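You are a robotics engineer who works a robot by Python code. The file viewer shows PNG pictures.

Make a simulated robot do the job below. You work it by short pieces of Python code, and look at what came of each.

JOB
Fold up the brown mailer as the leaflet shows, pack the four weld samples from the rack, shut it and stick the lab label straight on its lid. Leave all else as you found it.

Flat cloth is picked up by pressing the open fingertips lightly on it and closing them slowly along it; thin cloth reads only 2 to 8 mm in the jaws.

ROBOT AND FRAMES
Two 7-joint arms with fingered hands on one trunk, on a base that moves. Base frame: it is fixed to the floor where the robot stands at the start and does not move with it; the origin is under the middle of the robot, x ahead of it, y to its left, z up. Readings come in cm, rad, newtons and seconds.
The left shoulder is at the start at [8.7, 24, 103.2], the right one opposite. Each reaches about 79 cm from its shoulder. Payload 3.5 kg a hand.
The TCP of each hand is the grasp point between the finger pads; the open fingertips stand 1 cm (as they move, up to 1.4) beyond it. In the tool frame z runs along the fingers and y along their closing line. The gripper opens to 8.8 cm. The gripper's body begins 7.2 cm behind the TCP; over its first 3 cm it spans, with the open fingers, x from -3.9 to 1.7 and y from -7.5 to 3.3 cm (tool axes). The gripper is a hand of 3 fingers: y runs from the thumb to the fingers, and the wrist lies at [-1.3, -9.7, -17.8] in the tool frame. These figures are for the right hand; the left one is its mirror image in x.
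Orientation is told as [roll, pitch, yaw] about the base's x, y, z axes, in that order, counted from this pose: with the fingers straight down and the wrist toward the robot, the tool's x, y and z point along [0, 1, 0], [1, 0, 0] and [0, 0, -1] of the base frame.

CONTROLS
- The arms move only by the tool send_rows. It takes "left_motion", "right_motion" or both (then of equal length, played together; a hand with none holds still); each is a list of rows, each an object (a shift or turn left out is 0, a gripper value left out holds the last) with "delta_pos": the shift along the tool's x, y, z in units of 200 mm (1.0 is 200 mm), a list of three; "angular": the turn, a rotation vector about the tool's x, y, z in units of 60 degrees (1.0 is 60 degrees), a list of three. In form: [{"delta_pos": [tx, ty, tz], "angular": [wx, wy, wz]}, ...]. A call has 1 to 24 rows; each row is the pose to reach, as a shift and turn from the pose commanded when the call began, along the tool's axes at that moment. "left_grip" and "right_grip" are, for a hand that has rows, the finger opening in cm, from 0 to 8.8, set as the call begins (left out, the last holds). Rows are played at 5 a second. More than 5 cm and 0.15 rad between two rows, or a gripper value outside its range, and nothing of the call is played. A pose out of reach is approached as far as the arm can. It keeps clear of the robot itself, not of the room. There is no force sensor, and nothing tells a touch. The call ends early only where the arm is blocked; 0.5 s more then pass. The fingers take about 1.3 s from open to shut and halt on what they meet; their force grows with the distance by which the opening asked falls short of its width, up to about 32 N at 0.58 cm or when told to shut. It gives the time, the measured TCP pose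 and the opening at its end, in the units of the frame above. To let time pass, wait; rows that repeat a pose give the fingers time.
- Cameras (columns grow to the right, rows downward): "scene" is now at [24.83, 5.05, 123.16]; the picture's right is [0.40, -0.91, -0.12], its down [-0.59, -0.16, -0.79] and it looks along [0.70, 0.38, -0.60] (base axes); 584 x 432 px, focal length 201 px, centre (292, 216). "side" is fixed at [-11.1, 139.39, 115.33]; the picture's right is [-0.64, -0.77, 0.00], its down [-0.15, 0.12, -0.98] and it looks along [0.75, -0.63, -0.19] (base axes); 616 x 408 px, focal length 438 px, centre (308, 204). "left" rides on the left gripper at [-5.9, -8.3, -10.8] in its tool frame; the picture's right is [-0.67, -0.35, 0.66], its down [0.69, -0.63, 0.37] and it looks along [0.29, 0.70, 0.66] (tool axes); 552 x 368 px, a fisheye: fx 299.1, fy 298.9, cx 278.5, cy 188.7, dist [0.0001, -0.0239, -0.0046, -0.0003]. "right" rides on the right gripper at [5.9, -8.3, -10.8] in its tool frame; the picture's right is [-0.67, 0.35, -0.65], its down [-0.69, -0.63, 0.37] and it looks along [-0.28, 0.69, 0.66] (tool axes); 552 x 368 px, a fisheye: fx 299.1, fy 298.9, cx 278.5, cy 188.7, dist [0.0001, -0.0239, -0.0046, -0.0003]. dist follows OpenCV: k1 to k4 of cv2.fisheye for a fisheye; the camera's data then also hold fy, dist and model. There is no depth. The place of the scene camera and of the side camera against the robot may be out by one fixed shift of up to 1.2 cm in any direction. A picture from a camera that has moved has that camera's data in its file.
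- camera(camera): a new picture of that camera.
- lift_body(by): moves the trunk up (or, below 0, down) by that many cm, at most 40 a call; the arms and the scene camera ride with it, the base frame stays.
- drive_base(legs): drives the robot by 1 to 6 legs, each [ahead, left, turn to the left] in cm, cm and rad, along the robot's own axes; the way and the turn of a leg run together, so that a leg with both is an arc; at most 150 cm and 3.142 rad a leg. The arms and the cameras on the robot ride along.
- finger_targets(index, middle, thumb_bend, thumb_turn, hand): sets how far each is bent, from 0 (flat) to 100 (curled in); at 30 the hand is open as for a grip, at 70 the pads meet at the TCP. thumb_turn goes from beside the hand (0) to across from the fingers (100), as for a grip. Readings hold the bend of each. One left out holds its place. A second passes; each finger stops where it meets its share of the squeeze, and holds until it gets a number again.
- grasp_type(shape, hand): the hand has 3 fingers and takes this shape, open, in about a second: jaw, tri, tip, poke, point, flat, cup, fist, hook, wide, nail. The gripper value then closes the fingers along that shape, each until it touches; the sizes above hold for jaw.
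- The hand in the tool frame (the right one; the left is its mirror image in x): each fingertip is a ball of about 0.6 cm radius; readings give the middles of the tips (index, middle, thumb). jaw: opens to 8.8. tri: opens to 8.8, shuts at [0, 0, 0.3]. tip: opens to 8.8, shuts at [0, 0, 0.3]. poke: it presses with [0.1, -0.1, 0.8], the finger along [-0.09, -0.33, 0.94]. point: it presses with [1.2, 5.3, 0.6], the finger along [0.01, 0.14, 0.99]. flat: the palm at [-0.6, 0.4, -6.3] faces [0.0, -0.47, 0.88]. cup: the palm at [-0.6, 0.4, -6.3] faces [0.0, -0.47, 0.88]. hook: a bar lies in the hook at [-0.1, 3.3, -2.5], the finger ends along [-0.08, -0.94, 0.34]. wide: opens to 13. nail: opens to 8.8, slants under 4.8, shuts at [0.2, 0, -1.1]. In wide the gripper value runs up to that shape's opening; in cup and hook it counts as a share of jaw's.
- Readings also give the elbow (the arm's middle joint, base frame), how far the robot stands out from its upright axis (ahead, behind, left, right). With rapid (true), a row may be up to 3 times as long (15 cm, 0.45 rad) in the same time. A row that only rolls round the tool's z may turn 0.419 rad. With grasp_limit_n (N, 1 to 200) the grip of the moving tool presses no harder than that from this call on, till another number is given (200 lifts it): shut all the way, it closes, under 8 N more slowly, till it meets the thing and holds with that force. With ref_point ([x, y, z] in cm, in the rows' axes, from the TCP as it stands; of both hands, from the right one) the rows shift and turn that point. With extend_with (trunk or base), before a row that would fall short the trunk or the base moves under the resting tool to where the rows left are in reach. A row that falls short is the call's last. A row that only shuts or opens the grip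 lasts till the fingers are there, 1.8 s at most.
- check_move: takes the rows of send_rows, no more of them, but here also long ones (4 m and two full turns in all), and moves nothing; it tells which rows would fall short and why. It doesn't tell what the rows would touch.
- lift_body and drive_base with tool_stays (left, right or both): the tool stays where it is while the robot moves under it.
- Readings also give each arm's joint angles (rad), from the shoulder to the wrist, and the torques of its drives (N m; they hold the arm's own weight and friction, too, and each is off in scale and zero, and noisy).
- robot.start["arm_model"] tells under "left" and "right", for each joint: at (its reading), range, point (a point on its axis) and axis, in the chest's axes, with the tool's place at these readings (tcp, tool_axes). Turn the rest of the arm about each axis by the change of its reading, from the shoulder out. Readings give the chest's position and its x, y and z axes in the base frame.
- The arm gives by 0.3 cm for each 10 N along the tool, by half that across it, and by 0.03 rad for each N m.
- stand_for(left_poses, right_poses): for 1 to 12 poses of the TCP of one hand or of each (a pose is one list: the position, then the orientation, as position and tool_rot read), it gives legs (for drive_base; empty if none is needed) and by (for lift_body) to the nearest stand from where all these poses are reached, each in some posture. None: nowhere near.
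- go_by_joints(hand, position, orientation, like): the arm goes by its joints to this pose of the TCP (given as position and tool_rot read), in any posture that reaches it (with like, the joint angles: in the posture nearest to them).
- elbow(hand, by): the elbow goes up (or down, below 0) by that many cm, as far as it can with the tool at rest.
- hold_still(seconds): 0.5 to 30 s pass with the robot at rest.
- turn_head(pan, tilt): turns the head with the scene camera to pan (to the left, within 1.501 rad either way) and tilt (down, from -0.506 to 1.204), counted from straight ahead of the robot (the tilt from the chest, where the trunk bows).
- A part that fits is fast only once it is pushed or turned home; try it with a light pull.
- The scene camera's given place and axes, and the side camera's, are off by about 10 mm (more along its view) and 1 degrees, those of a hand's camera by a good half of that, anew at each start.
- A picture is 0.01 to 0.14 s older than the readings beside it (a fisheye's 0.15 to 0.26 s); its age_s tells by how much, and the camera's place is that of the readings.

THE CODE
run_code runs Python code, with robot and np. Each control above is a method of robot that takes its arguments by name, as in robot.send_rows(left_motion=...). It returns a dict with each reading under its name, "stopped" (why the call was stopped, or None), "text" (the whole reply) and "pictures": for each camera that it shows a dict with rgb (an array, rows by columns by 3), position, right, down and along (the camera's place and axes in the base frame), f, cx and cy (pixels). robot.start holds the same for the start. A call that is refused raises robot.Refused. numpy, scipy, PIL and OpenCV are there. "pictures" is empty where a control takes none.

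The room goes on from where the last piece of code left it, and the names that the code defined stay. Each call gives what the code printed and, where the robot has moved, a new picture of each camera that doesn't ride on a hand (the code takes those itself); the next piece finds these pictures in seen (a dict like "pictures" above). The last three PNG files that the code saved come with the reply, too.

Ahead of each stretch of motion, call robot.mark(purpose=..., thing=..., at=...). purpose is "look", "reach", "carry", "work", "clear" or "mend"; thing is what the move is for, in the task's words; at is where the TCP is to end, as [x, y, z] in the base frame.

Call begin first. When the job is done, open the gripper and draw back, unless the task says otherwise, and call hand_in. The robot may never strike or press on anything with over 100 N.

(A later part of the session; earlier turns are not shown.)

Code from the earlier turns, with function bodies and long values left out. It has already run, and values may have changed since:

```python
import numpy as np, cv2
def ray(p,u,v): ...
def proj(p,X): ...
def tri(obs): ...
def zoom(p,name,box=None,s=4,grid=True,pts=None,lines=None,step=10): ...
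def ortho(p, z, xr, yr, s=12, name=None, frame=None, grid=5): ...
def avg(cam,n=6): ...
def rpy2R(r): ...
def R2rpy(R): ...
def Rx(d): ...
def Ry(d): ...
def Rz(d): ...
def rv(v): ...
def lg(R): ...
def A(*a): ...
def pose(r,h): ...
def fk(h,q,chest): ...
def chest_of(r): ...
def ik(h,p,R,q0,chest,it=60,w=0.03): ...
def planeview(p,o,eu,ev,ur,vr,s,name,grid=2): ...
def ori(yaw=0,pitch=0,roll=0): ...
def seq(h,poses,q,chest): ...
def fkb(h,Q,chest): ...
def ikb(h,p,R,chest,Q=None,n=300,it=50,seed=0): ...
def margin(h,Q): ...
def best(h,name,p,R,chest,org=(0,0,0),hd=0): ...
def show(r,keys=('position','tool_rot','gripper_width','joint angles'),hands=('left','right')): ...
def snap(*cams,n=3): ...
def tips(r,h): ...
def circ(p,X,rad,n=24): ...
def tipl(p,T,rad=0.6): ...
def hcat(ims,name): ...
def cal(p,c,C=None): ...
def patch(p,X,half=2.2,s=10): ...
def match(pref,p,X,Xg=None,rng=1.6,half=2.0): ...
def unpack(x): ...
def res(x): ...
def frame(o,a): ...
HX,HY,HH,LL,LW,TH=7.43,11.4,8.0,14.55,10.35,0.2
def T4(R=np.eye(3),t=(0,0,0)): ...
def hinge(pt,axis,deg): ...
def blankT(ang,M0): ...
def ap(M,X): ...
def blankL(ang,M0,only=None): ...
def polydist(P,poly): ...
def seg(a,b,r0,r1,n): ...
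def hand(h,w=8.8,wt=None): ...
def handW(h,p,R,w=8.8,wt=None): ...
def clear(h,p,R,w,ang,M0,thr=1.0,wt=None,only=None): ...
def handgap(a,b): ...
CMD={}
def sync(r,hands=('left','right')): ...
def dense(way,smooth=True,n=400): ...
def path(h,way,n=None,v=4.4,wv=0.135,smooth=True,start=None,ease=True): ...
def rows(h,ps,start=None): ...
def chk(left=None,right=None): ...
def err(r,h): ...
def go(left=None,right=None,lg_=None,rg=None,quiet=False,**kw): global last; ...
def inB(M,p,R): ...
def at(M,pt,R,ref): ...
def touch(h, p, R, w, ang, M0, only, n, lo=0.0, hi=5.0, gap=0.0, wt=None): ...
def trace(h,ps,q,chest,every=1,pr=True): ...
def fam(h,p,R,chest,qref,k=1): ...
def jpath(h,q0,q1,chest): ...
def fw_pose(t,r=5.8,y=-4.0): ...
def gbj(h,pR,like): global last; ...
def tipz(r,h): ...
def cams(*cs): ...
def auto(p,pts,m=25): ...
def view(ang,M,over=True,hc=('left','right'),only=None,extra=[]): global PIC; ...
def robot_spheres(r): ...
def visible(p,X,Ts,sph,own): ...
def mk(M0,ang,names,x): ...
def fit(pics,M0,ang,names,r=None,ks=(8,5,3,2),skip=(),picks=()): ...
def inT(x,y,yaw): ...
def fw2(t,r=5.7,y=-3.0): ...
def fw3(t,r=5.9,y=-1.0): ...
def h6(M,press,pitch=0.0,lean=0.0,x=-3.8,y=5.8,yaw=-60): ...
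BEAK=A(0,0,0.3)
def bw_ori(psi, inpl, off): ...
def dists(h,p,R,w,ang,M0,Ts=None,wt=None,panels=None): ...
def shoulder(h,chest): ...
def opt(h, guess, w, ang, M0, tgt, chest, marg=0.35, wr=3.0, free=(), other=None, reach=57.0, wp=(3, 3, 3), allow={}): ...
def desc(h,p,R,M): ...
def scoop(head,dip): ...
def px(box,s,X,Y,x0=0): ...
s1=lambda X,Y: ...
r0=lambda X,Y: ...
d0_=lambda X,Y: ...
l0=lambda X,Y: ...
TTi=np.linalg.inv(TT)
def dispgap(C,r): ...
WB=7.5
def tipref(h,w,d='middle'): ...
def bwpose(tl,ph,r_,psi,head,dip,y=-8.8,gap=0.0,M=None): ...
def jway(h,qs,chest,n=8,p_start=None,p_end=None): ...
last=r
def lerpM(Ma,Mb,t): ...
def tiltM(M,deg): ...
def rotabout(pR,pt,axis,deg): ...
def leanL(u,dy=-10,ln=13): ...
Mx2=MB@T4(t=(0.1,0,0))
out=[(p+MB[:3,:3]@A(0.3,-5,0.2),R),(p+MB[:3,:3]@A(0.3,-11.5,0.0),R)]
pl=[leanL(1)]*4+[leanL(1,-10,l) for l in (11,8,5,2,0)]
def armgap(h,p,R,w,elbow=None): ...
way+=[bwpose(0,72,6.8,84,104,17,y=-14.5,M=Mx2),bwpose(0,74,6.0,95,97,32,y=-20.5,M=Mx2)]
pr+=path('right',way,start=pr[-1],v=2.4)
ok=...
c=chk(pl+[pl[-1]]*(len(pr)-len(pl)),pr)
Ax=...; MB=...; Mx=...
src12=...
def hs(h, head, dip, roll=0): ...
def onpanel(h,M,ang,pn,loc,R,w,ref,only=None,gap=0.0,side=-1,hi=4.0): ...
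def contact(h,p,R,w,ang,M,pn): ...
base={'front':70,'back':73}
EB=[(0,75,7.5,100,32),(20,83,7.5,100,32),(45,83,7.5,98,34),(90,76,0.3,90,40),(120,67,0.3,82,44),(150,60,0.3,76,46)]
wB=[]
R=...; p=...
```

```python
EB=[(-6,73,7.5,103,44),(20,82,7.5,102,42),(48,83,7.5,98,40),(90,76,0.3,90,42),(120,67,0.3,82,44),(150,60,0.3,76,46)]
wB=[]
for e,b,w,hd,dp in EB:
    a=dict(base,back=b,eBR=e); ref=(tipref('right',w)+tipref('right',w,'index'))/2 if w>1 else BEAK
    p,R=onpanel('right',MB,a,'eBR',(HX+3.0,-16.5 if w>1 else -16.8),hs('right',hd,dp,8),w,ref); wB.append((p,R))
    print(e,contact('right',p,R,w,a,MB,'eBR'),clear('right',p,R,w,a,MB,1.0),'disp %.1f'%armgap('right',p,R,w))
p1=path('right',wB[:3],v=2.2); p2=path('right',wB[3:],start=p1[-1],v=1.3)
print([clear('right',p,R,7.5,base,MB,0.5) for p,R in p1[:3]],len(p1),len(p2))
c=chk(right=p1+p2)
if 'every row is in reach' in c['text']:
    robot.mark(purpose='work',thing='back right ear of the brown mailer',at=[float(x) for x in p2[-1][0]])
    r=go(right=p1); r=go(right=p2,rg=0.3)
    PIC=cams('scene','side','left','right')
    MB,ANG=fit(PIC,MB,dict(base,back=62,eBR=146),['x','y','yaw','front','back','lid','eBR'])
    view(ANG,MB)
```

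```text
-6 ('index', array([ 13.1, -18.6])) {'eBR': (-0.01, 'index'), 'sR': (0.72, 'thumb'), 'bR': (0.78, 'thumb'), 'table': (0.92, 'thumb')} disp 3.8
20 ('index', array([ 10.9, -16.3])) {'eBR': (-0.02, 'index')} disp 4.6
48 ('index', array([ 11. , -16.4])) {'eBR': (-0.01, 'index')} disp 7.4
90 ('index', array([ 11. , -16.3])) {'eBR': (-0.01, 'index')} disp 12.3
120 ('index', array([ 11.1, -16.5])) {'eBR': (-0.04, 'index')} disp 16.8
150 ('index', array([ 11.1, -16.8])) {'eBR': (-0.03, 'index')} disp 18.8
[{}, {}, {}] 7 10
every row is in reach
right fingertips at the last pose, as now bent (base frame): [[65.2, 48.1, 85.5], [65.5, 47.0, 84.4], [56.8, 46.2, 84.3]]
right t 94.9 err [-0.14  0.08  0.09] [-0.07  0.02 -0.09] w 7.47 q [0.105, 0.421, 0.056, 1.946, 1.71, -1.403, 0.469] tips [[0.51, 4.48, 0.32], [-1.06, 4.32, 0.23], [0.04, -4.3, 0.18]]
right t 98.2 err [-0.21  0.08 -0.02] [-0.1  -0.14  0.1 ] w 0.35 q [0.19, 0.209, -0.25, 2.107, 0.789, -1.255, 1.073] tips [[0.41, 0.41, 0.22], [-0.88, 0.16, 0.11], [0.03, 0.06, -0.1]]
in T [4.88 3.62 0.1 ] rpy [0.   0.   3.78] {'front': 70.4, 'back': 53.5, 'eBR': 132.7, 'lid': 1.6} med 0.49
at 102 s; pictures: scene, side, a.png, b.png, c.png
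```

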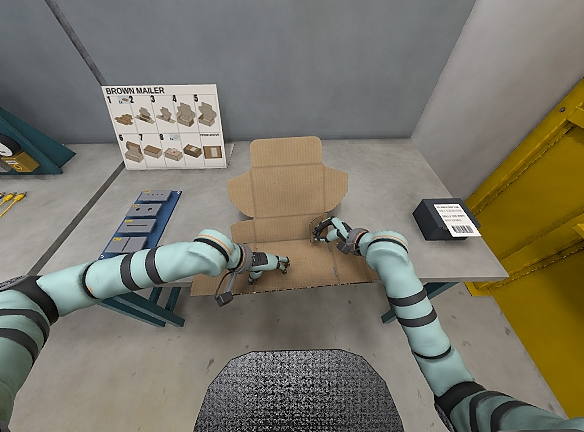

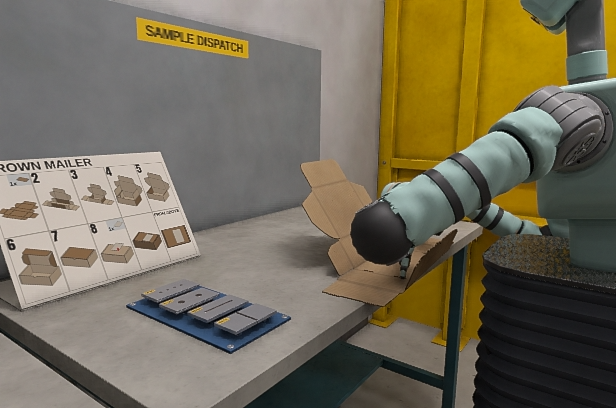

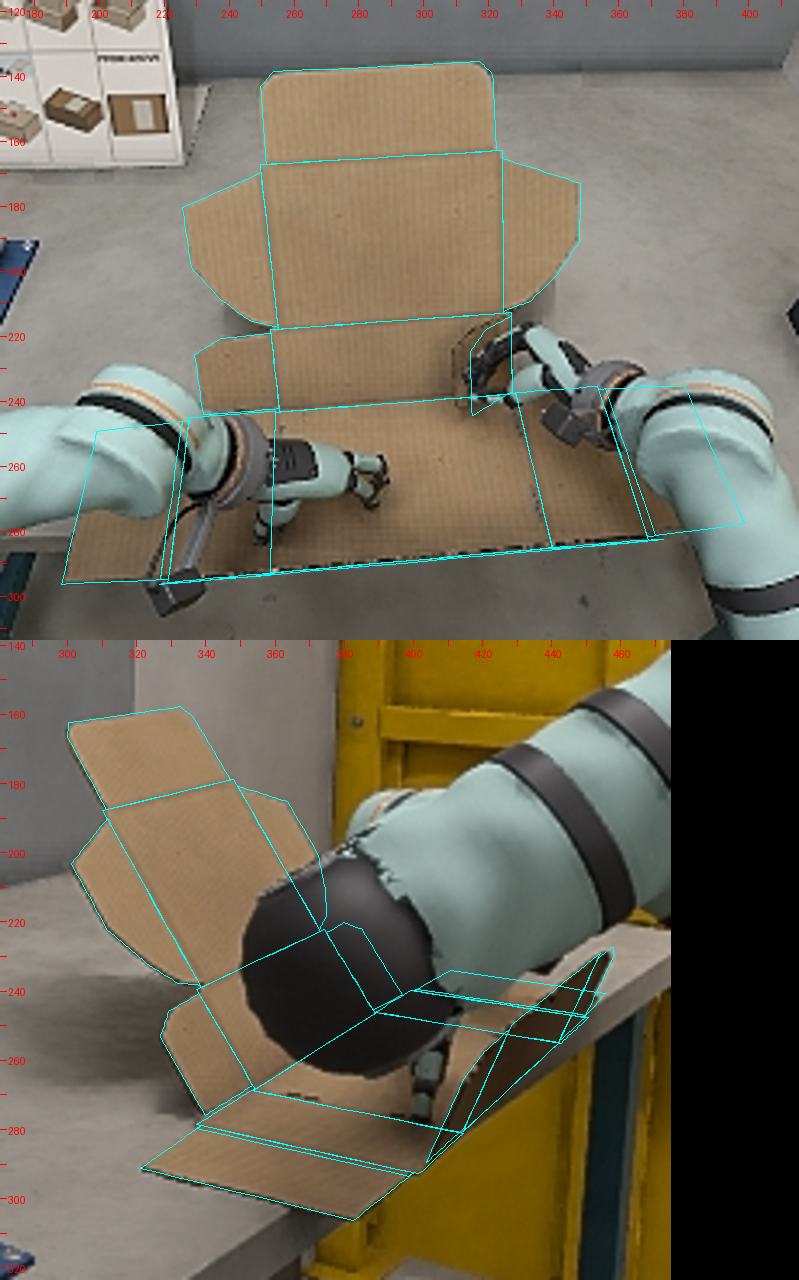

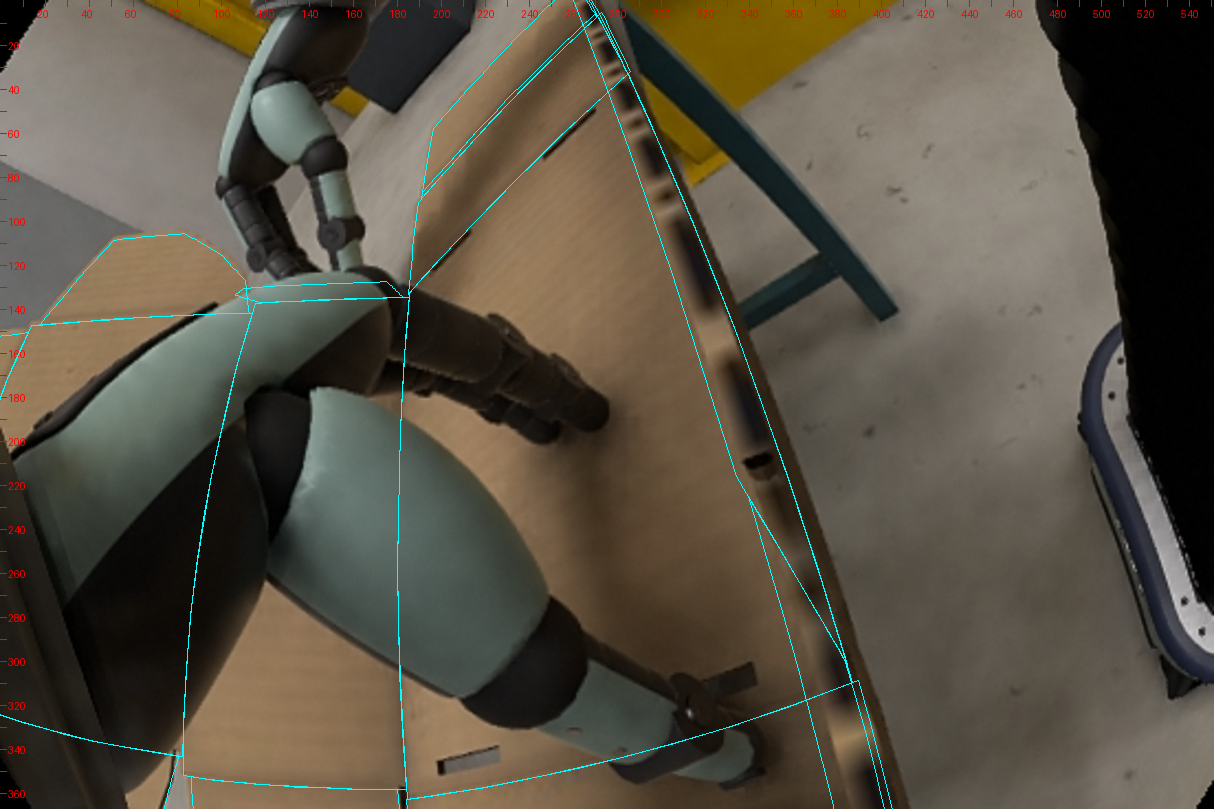

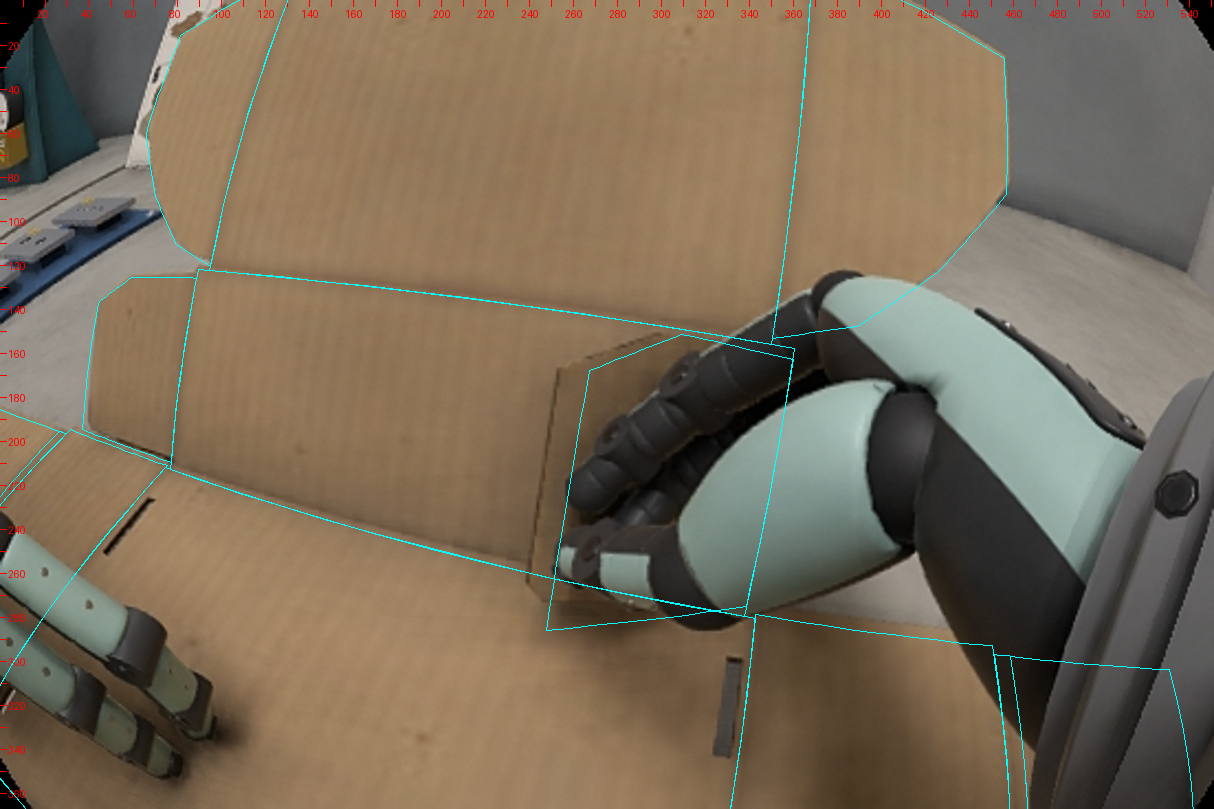

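```python
for e in (142,146,150): print(e,proj(PIC['right'],ap(blankT(dict(ANG,eBR=e),MB)['eBR'],[(13.6,-18.1,0),(7.9,-18.1,0)])).ravel()*2.2)
ret=[onpanel('right',MB,dict(base,back=b,eBR=e),'eBR',(HX+3.0,-16.8),hs('right',hd,dp,8),0.3,BEAK) for e,b,hd,dp in((120,64,82,44),(95,70,88,43),(70,70,94,42))]
EF=[(-10,70,100,40),(15,80,100,40),(50,82,98,42),(90,76,98,44),(120,69,102,46),(150,64,106,48)]
wF=[]
for e,f,hd,dp in EF:
    a=dict(base,front=f,back=66,eBR=82,eFR=e)
    p,R=onpanel('right',MB,a,'eFR',(-HX-3.0,-16.7),hs('right',hd,dp,8),0.3,BEAK); wF.append((p,R))
    print(e,contact('right',p,R,0.3,a,MB,'eFR'),clear('right',p,R,0.3,a,MB,1.0),handgap((*pose(last,'left'),8.8),(p,R,0.3)),ap(np.linalg.inv(MB),p).round(1))
mid=[at(MB,A(-3,-18.5,4.6),hs('right',97,41,8),BEAK),at(MB,A(-8,-21,4.2),hs('right',99,40,8),BEAK),at(MB,A(-11.3,-19.6,3.4),hs('right',100,40,8),BEAK)]
p1=path('right',ret+mid+wF[:1],v=3.0); p2=path('right',wF[1:],start=p1[-1],v=1.8); print(len(p1),len(p2))
for p,R in p1: print(clear('right',p,R,0.3,dict(base,back=66,eBR=82),MB,1.0),end=' ')
c=chk(right=(p1+p2)[-24:])
```

```text
142 [562.26 366.86 523.69 604.17]
146 [554.32 366.16 517.03 597.07]
150 [548.13 365.73 512.02 590.38]
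-10 ('index', array([-12.6, -18.1])) {'eFR': (-0.86, 'index')} (19.0, 'index', 'index') [-13.  -16.1   1.3]
15 ('index', array([-12.5, -18.6])) {'eFR': (-0.02, 'index')} (18.9, 'index', 'index') [ -9.3 -17.5   2.9]
50 ('index', array([-11.5, -17.9])) {'eFR': (-0.02, 'index')} (16.7, 'index', 'index') [ -4.5 -16.1   3.6]
90 ('index', array([-10.7, -17.4])) {'eFR': (-0.02, 'index')} (13.0, 'middle', 'index') [ -2.6 -12.5   4.5]
120 ('thumb', array([-10.6, -15.9])) {'eFR': (-0.0, 'thumb')} (9.8, 'middle', 'index') [-3.5 -9.2  4.9]
150 ('thumb', array([-10.7, -16.1])) {'eFR': (-0.01, 'thumb')} (8.1, 'middle', 'index') [-5.2 -6.9  4.6]
12 13
{'eBR': (-0.84, 'middle')} {'eBR': (-0.81, 'index')} {'eBR': (-0.27, 'index')} {} {} {} {} {} {} {} {'eFR': (0.31, 'index')} {'eFR': (0.19, 'index')} every row is in reach
right fingertips at the last pose, as now bent (base frame): [[51.0, 44.4, 84.9], [51.7, 43.7, 84.0], [50.1, 43.1, 84.5]]
at 104 s; pictures: scene, side
```

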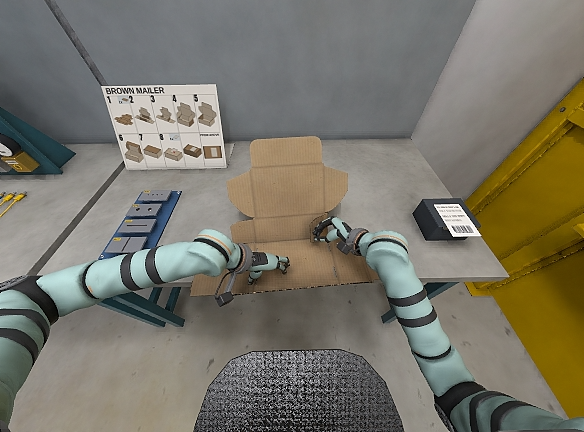

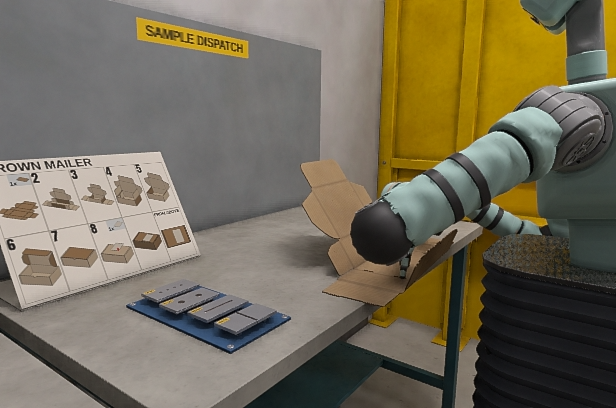

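```python
EF=[(-14,70,62,32),(15,79,66,34),(50,82,76,38),(90,76,88,44),(120,69,84,56),(151,64,76,68)]
def earF(h,M,base,EF,s=3.0,r_=5.7):
    sg=1 if h=='left' else -1; nm='eFL' if h=='left' else 'eFR'; w=[]
    for e,f,hd,dp in EF:
        a=dict(base,front=f); a[nm]=e
        p,R=onpanel(h,M,a,nm,(-HX-s,sg*(11.05+r_)),hs(h,-sg*hd,dp,90),0.3,BEAK); w.append((p,R))
        o='right' if h=='left' else 'left'; A_=(*pose(last,o),8.8); B_=(p,R,0.3)
        print(e,contact(h,p,R,0.3,a,M,nm),clear(h,p,R,0.3,a,M,1.0),handgap(B_,A_) if h=='left' else handgap(A_,B_),ap(np.linalg.inv(M),p).round(1))
    return w
wF=earF('right',MB,dict(base,back=66,eBR=82),EF)
ret=[onpanel('right',MB,dict(base,back=b,eBR=e),'eBR',(HX+3.0,-16.8),hs('right',hd,dp,ro),0.3,BEAK) for e,b,hd,dp,ro in((120,62,80,44,10),(95,68,84,43,20),(70,70,86,42,35))]
mid=[at(MB,A(-3,-19,5.2),hs('right',78,40,55),BEAK),at(MB,A(-8.5,-21.3,4.6),hs('right',68,36,78),BEAK),at(MB,A(-11.6,-19.3,3.5),hs('right',63,33,88),BEAK)]
p1=path('right',ret+mid+wF[:1],v=3.2,wv=0.145); p2=path('right',wF[1:],start=p1[-1],v=1.8); print(len(p1),len(p2))
for p,R in p1: print(clear('right',p,R,0.3,dict(base,back=66,eBR=82),MB,1.0),end=' ')
r=robot.check_move(right_motion=rows('right',p1+p2[1::2]+p2[-1:])); print(r['text'])
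```

```text
-14 ('middle', array([-14.2, -17.9])) {'eFR': (-0.01, 'middle')} (19.0, 'index', 'middle') [-12.4 -16.1   1.6]
15 ('middle', array([-10.8, -16.9])) {'eFR': (0.0, 'middle')} (18.5, 'index', 'index') [ -8.3 -17.2   3.1]
50 ('middle', array([-10.8, -17.4])) {'eFR': (-0.02, 'middle')} (16.8, 'index', 'index') [ -4.6 -16.1   3.6]
90 ('index', array([-11. , -16.4])) {'eFR': (0.0, 'index')} (13.1, 'middle', 'middle') [ -2.6 -12.5   4.5]
120 ('index', array([-10.9, -16.9])) {'eFR': (-0.01, 'index')} (10.2, 'middle', 'middle') [-3.3 -9.6  5.1]
151 ('index', array([-10.8, -17.4])) {'eFR': (-0.03, 'index')} (7.7, 'middle', 'middle') [-5.3 -6.8  4.6]
14 12
{'eBR': (-0.68, 'middle')} {'eBR': (-0.76, 'index')} {'eBR': (-0.61, 'index')} {'eBR': (-0.56, 'index')} {'eBR': (0.53, 'index')} {} {} {} {} {} {} {} {} {} every row is in reach
right fingertips at the last pose, as now bent (base frame): [[50.1, 44.4, 84.8], [51.5, 44.5, 84.8], [50.6, 43.0, 84.3]]
at 106 s; pictures: scene, side
```

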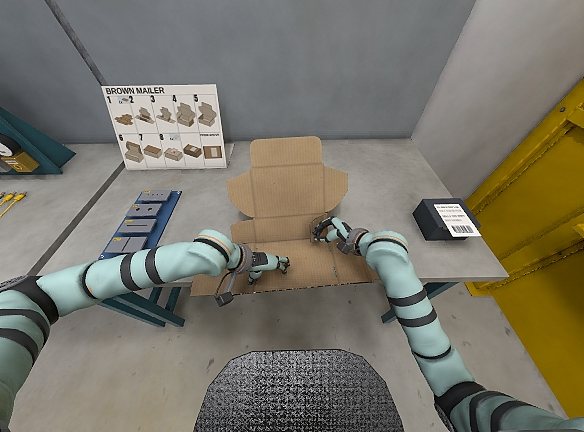

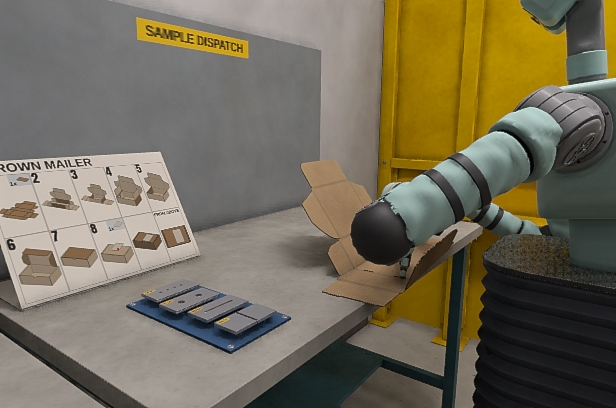

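```python
mid[-1]=at(MB,A(-11.4,-18.6,3.2),hs('right',63,33,90),BEAK)
p1=path('right',ret+mid,v=3.2,wv=0.145)
robot.mark(purpose='reach',thing='front right ear of the brown mailer',at=[float(x) for x in p1[-1][0]])
r=go(right=p1)
PIC=cams('scene','side','left','right')
MB,ANG=fit(PIC,MB,dict(base,back=63,eBR=82),['x','y','yaw','front','back','lid','eBR','eFR'])
view(ANG,MB)
```

```text
right t 109.4 err [-0.24 -0.12 -0.03] [ 0.2  -0.25 -0.29] w 0.36 q [-0.307, 0.34, 0.182, 1.965, 2.501, -1.52, -1.155] tips [[0.55, 0.75, 0.33], [-0.88, 0.73, 0.32], [0.01, -0.82, 0.23]]
in T [4.87 3.59 0.1 ] rpy [0.   0.   4.11] {'front': 70.9, 'back': 53.6, 'eBR': 86.5, 'lid': 0.9, 'eFR': -0.6} med 0.44
at 113 s; pictures: scene, side, a.png, b.png, c.png
```

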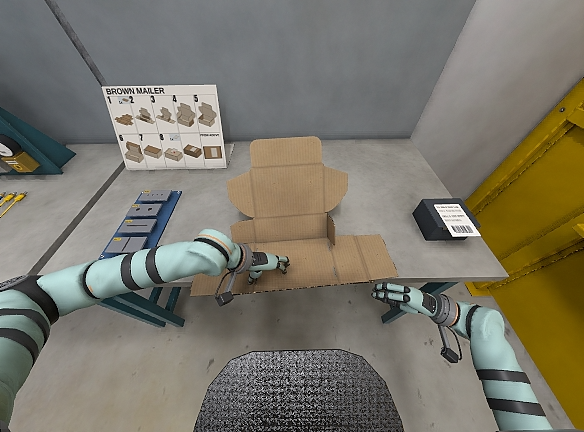

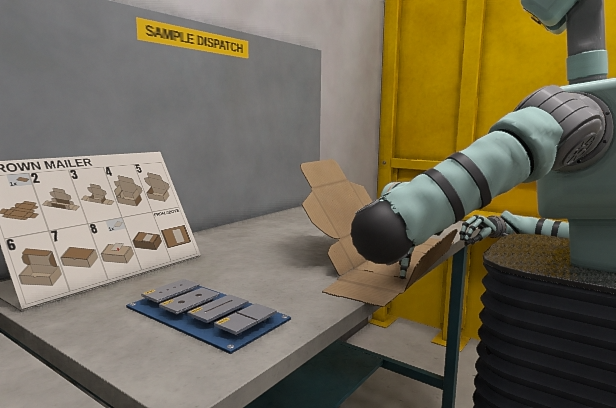

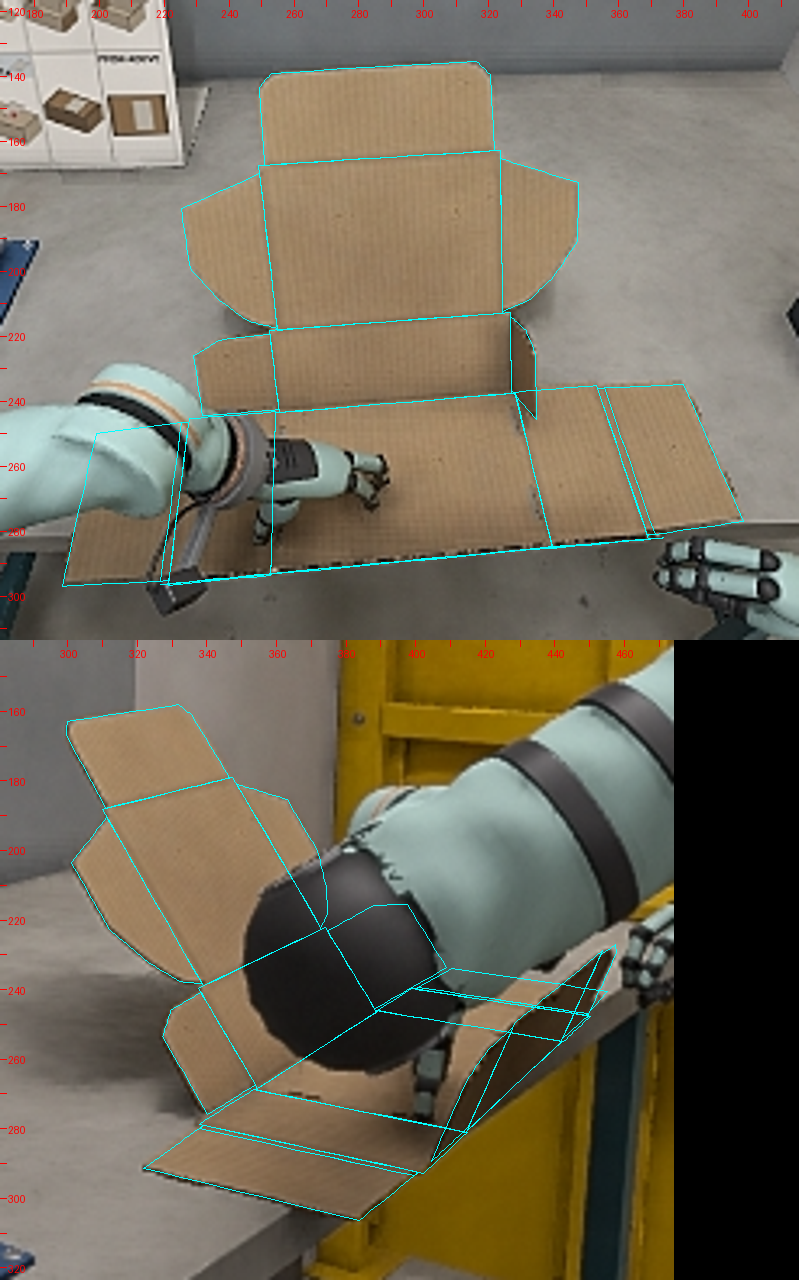

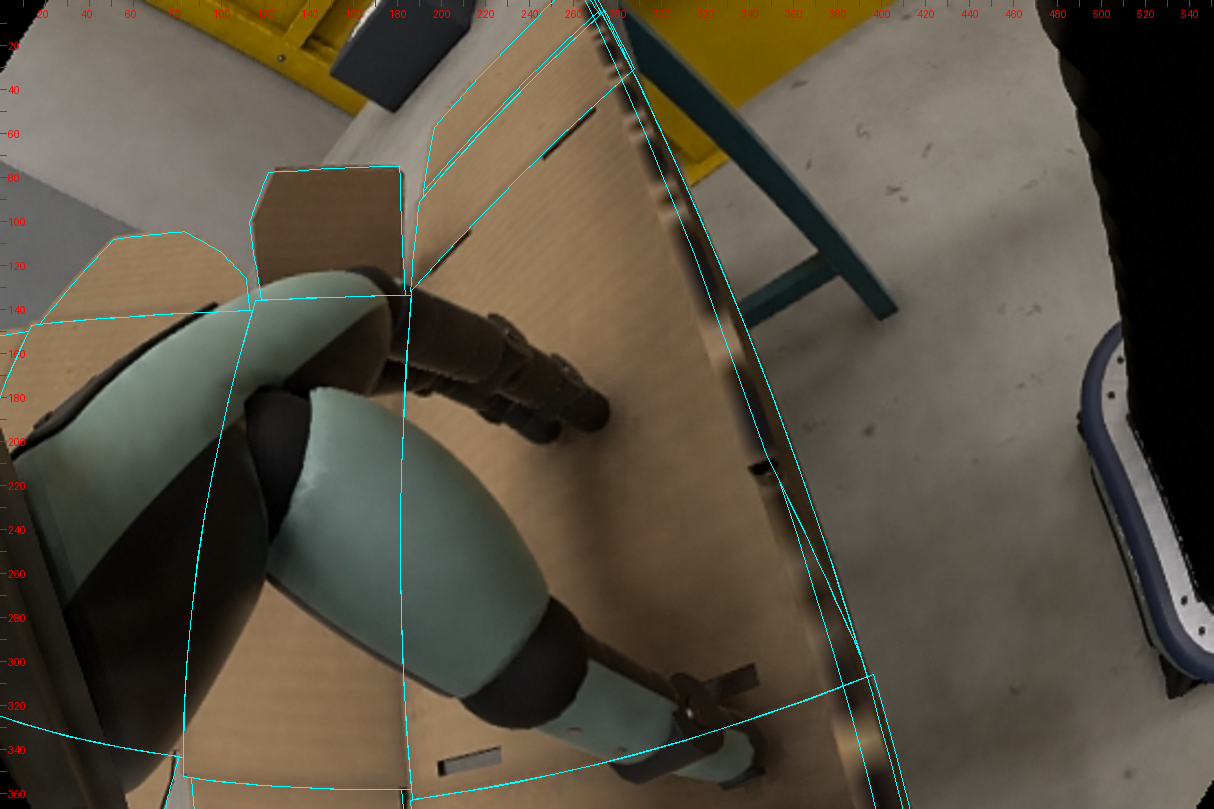

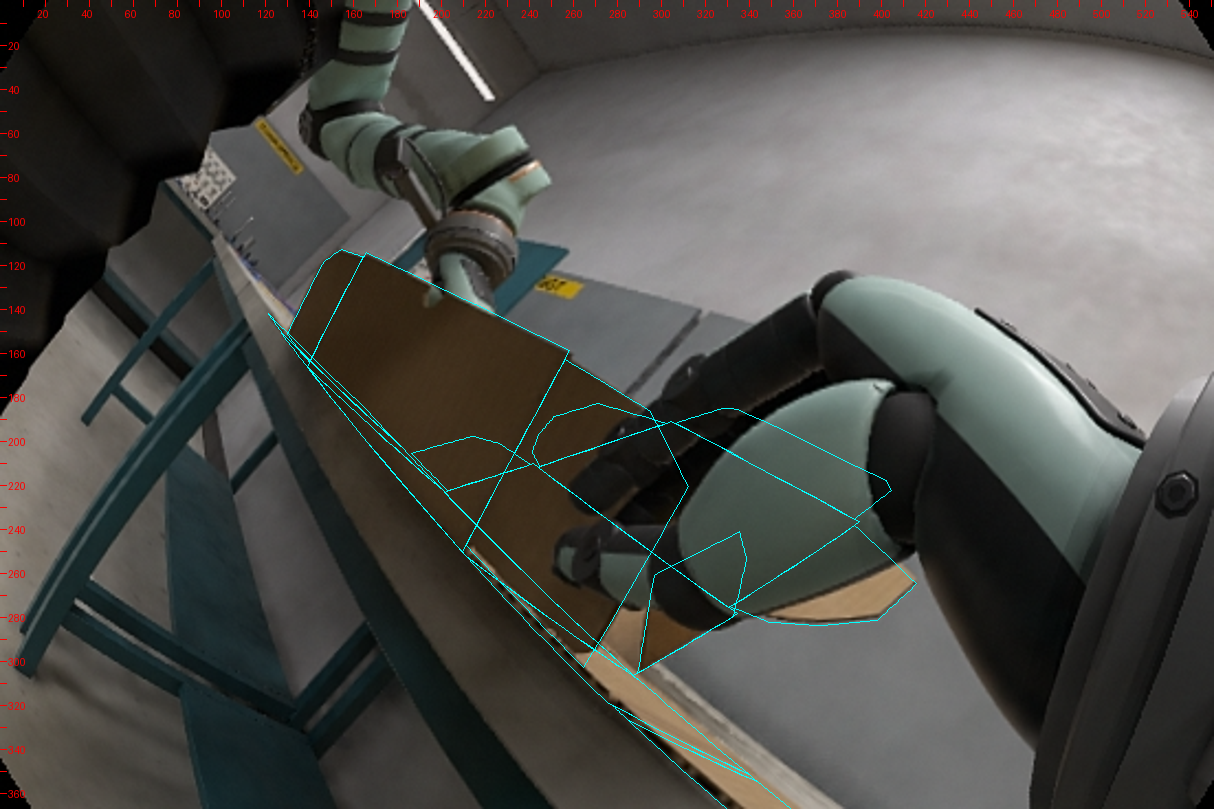

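```python
wF=earF('right',MB,dict(base,back=54,eBR=86),[(15,79,66,34),(50,82,76,38),(90,78,88,44),(120,71,84,56),(148,64,76,68)])
p2=path('right',wF,v=1.8)
robot.mark(purpose='work',thing='front right ear of the brown mailer',at=[float(x) for x in p2[-1][0]])
r=go(right=p2)
PIC=cams('scene','side','left','right')
MB,ANG=fit(PIC,MB,dict(ANG,front=64,eFR=146),['x','y','yaw','front','back','eFR'],ks=(5,3,2))
view(ANG,MB)
```

```text
15 ('middle', array([-10.8, -16.9])) {'eFR': (0.0, 'middle')} (18.6, 'index', 'index') [ -8.3 -17.2   3.1]
50 ('middle', array([-10.8, -17.4])) {'eFR': (-0.02, 'middle')} (16.8, 'index', 'index') [ -4.6 -16.1   3.6]
90 ('index', array([-11. , -16.4])) {'eFR': (0.0, 'index')} (13.1, 'middle', 'middle') [ -2.5 -12.5   4.3]
120 ('index', array([-10.9, -16.9])) {'eFR': (-0.02, 'index')} (10.2, 'middle', 'middle') [-3.1 -9.6  4.9]
148 ('index', array([-10.8, -17.3])) {'eFR': (-0.01, 'index')} (7.9, 'middle', 'middle') [-5.1 -7.   4.8]
right t 115.9 err [-0.2   0.02  0.08] [-0.01  0.16  0.07] w 0.37 q [0.234, 0.557, -0.316, 2.175, 1.676, -1.408, -0.309] tips [[0.5, 0.76, 0.38], [-0.89, 0.81, 0.25], [0.01, -0.82, 0.23]]
in T [4.86 3.58 0.1 ] rpy [0.  0.  4.1] {'front': 70.4, 'back': 53.7, 'eBR': 86.5, 'lid': 0.9, 'eFR': 152.5} med 0.53
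at 119 s; pictures: scene, side, a.png, b.png, c.png
```

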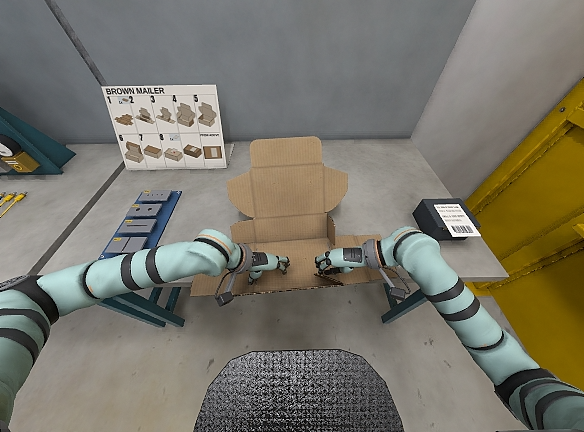

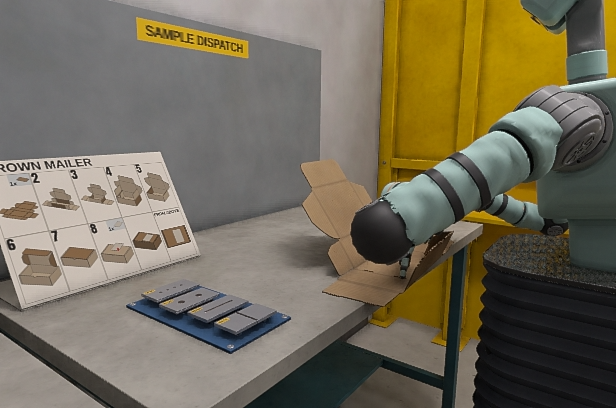

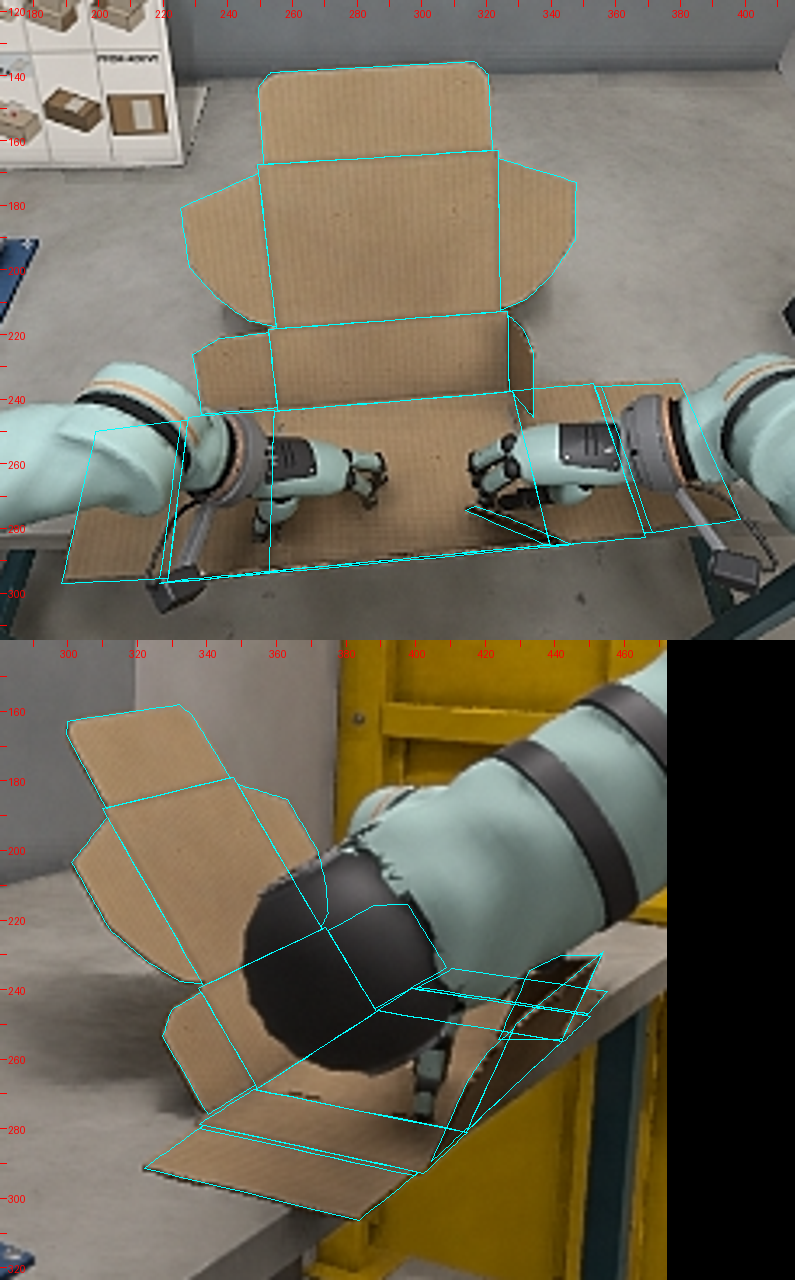

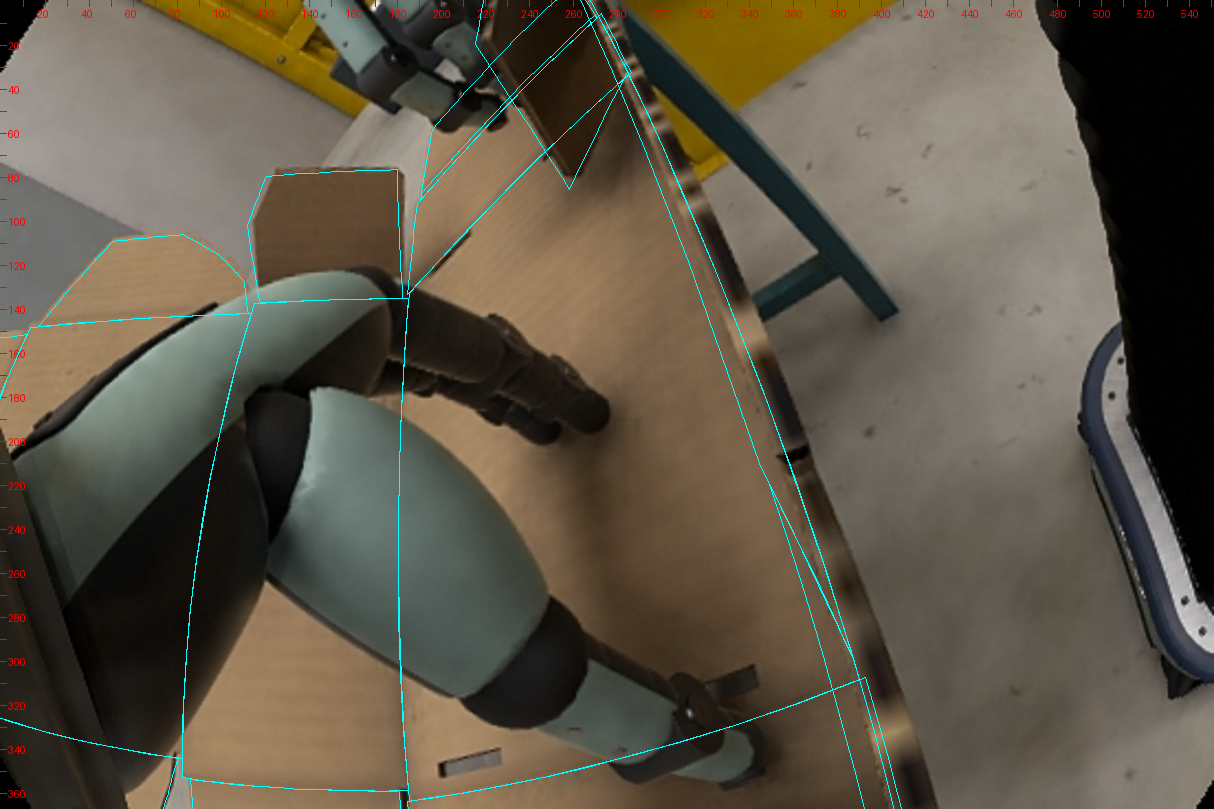

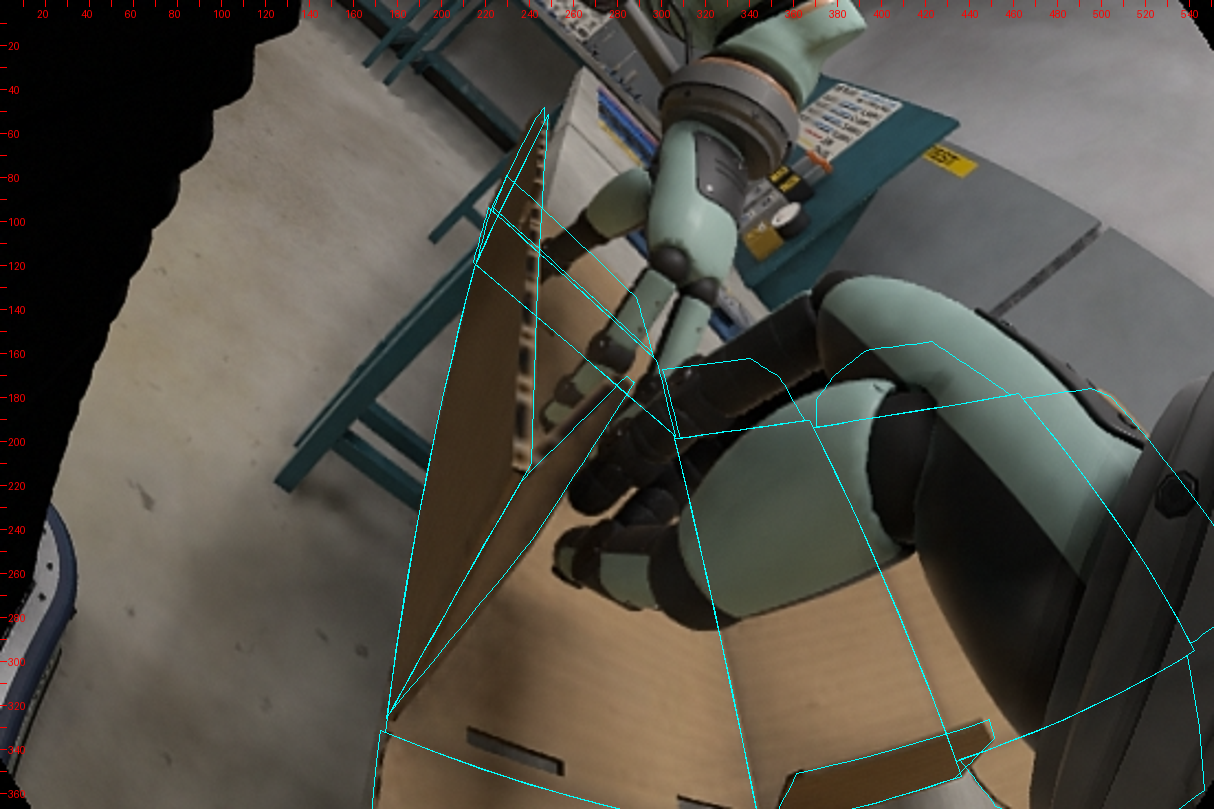

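```python
base={'front':69,'back':53.6,'eBR':86.5,'eFR':90}
WH=7.0
def holdR(M,press,x=0.2,y=-5.2,yaw=78,pitch=0.6): return inB(M,A(x,y,1.05-press),ori(yaw,pitch))
ret=[onpanel('right',MB,dict(base,front=f,eFR=e),'eFR',(-HX-3,-16.75),hs('right',hd,dp,90),0.3,BEAK) for e,f,hd,dp in((120,69,80,64),(95,69,82,62),(78,69,82,64))]
pa=path('right',ret,v=2.2)
pb=path('right',[inB(MB,A(-1.8,-13.6,8.5),ori(80,-18)),inB(MB,A(-0.6,-10.5,11.3),ori(79,-8)),inB(MB,A(0.2,-6.0,10.5),ori(78,0))],start=pa[-1],v=3.2)
pc=path('right',[holdR(MB,-5),holdR(MB,0.9)],start=pb[-1],v=2.6)
print(len(pa),len(pb),len(pc))
print([clear('right',p,R,0.3,base,MB,0.8) for p,R in pb]); print([clear('right',p,R,WH,base,MB,0.8) for p,R in pc])
lr=(tipref('left',7.5)+tipref('left',7.5,'index'))/2
L0=onpanel('left',MB,dict(base,back=52,eBL=-5),'eBL',(HX+3.6,16.3),hs('left',-104,42,0),7.5,lr,gap=0.3)
print(contact('left',*L0,7.5,base,MB,'eBL'),clear('left',*L0,7.5,base,MB,1.5),ap(np.linalg.inv(MB),L0[0]))
p,R=CMD['left']
wl=[(p+A(0,0,3.0),R),inB(MB,A(0,14,6.5),hs('left',-80,72,70)),at(MB,A(7,22,6.0),hs('left',-95,52,25),lr),at(MB,A(11.3,20.5,3.4),hs('left',-103,44,4),lr),L0]
pl=path('left',wl,v=3.8,wv=0.145); print(len(pl))
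for p,R in pl: print(ap(np.linalg.inv(MB),p).round(1),clear('left',p,R,7.5,base,MB,0.9))
chk(left=pl);
```

```text
5 6 6
[{}, {}, {}, {}, {}, {}]
[{}, {}, {}, {}, {'base': (-0.09, 'middle'), 'table': (0.11, 'middle')}, {'base': (-0.55, 'thumb'), 'table': (-0.6, 'thumb')}]
('index', array([13.7, 19.3])) {'eBL': (0.92, 'index'), 'sL': (-0.06, 'thumb'), 'bL': (0.72, 'thumb'), 'iL': (1.2, 'thumb'), 'table': (-0.58, 'middle')} [ 8.62 17.21  0.84]
14
[-3.6  7.4  1.7] {'base': (0.37, 'middle'), 'table': (0.57, 'middle')}
[-2.9  8.5  4.7] {}
[-1.6 10.7  5.9] {}
[-0.5 12.8  6.4] {}
[ 0.2 14.7  6.5] {}
[ 1.  17.   6.4] {}
[ 1.8 19.8  6.2] {}
[ 2.6 22.2  5.9] {}
[ 3.1 23.6  5.6] {}
[ 3.3 23.9  5.2] {}
[ 4.8 23.2  4.7] {}
[ 7.4 21.7  3.5] {}
[ 8.3 18.8  1.7] {'sL': (0.79, 'thumb'), 'bL': (0.77, 'thumb'), 'iL': (0.83, 'thumb'), 'table': (0.31, 'middle')}
[ 8.6 17.2  0.8] {'sL': (-0.06, 'thumb'), 'bL': (0.72, 'thumb'), 'table': (-0.58, 'middle')}
every row is in reach
left fingertips at the last pose, as now bent (base frame): [[61.1, 70.3, 81.2], [61.9, 71.3, 80.3], [52.0, 70.3, 81.0]]
at 121 s; pictures: scene, side
```

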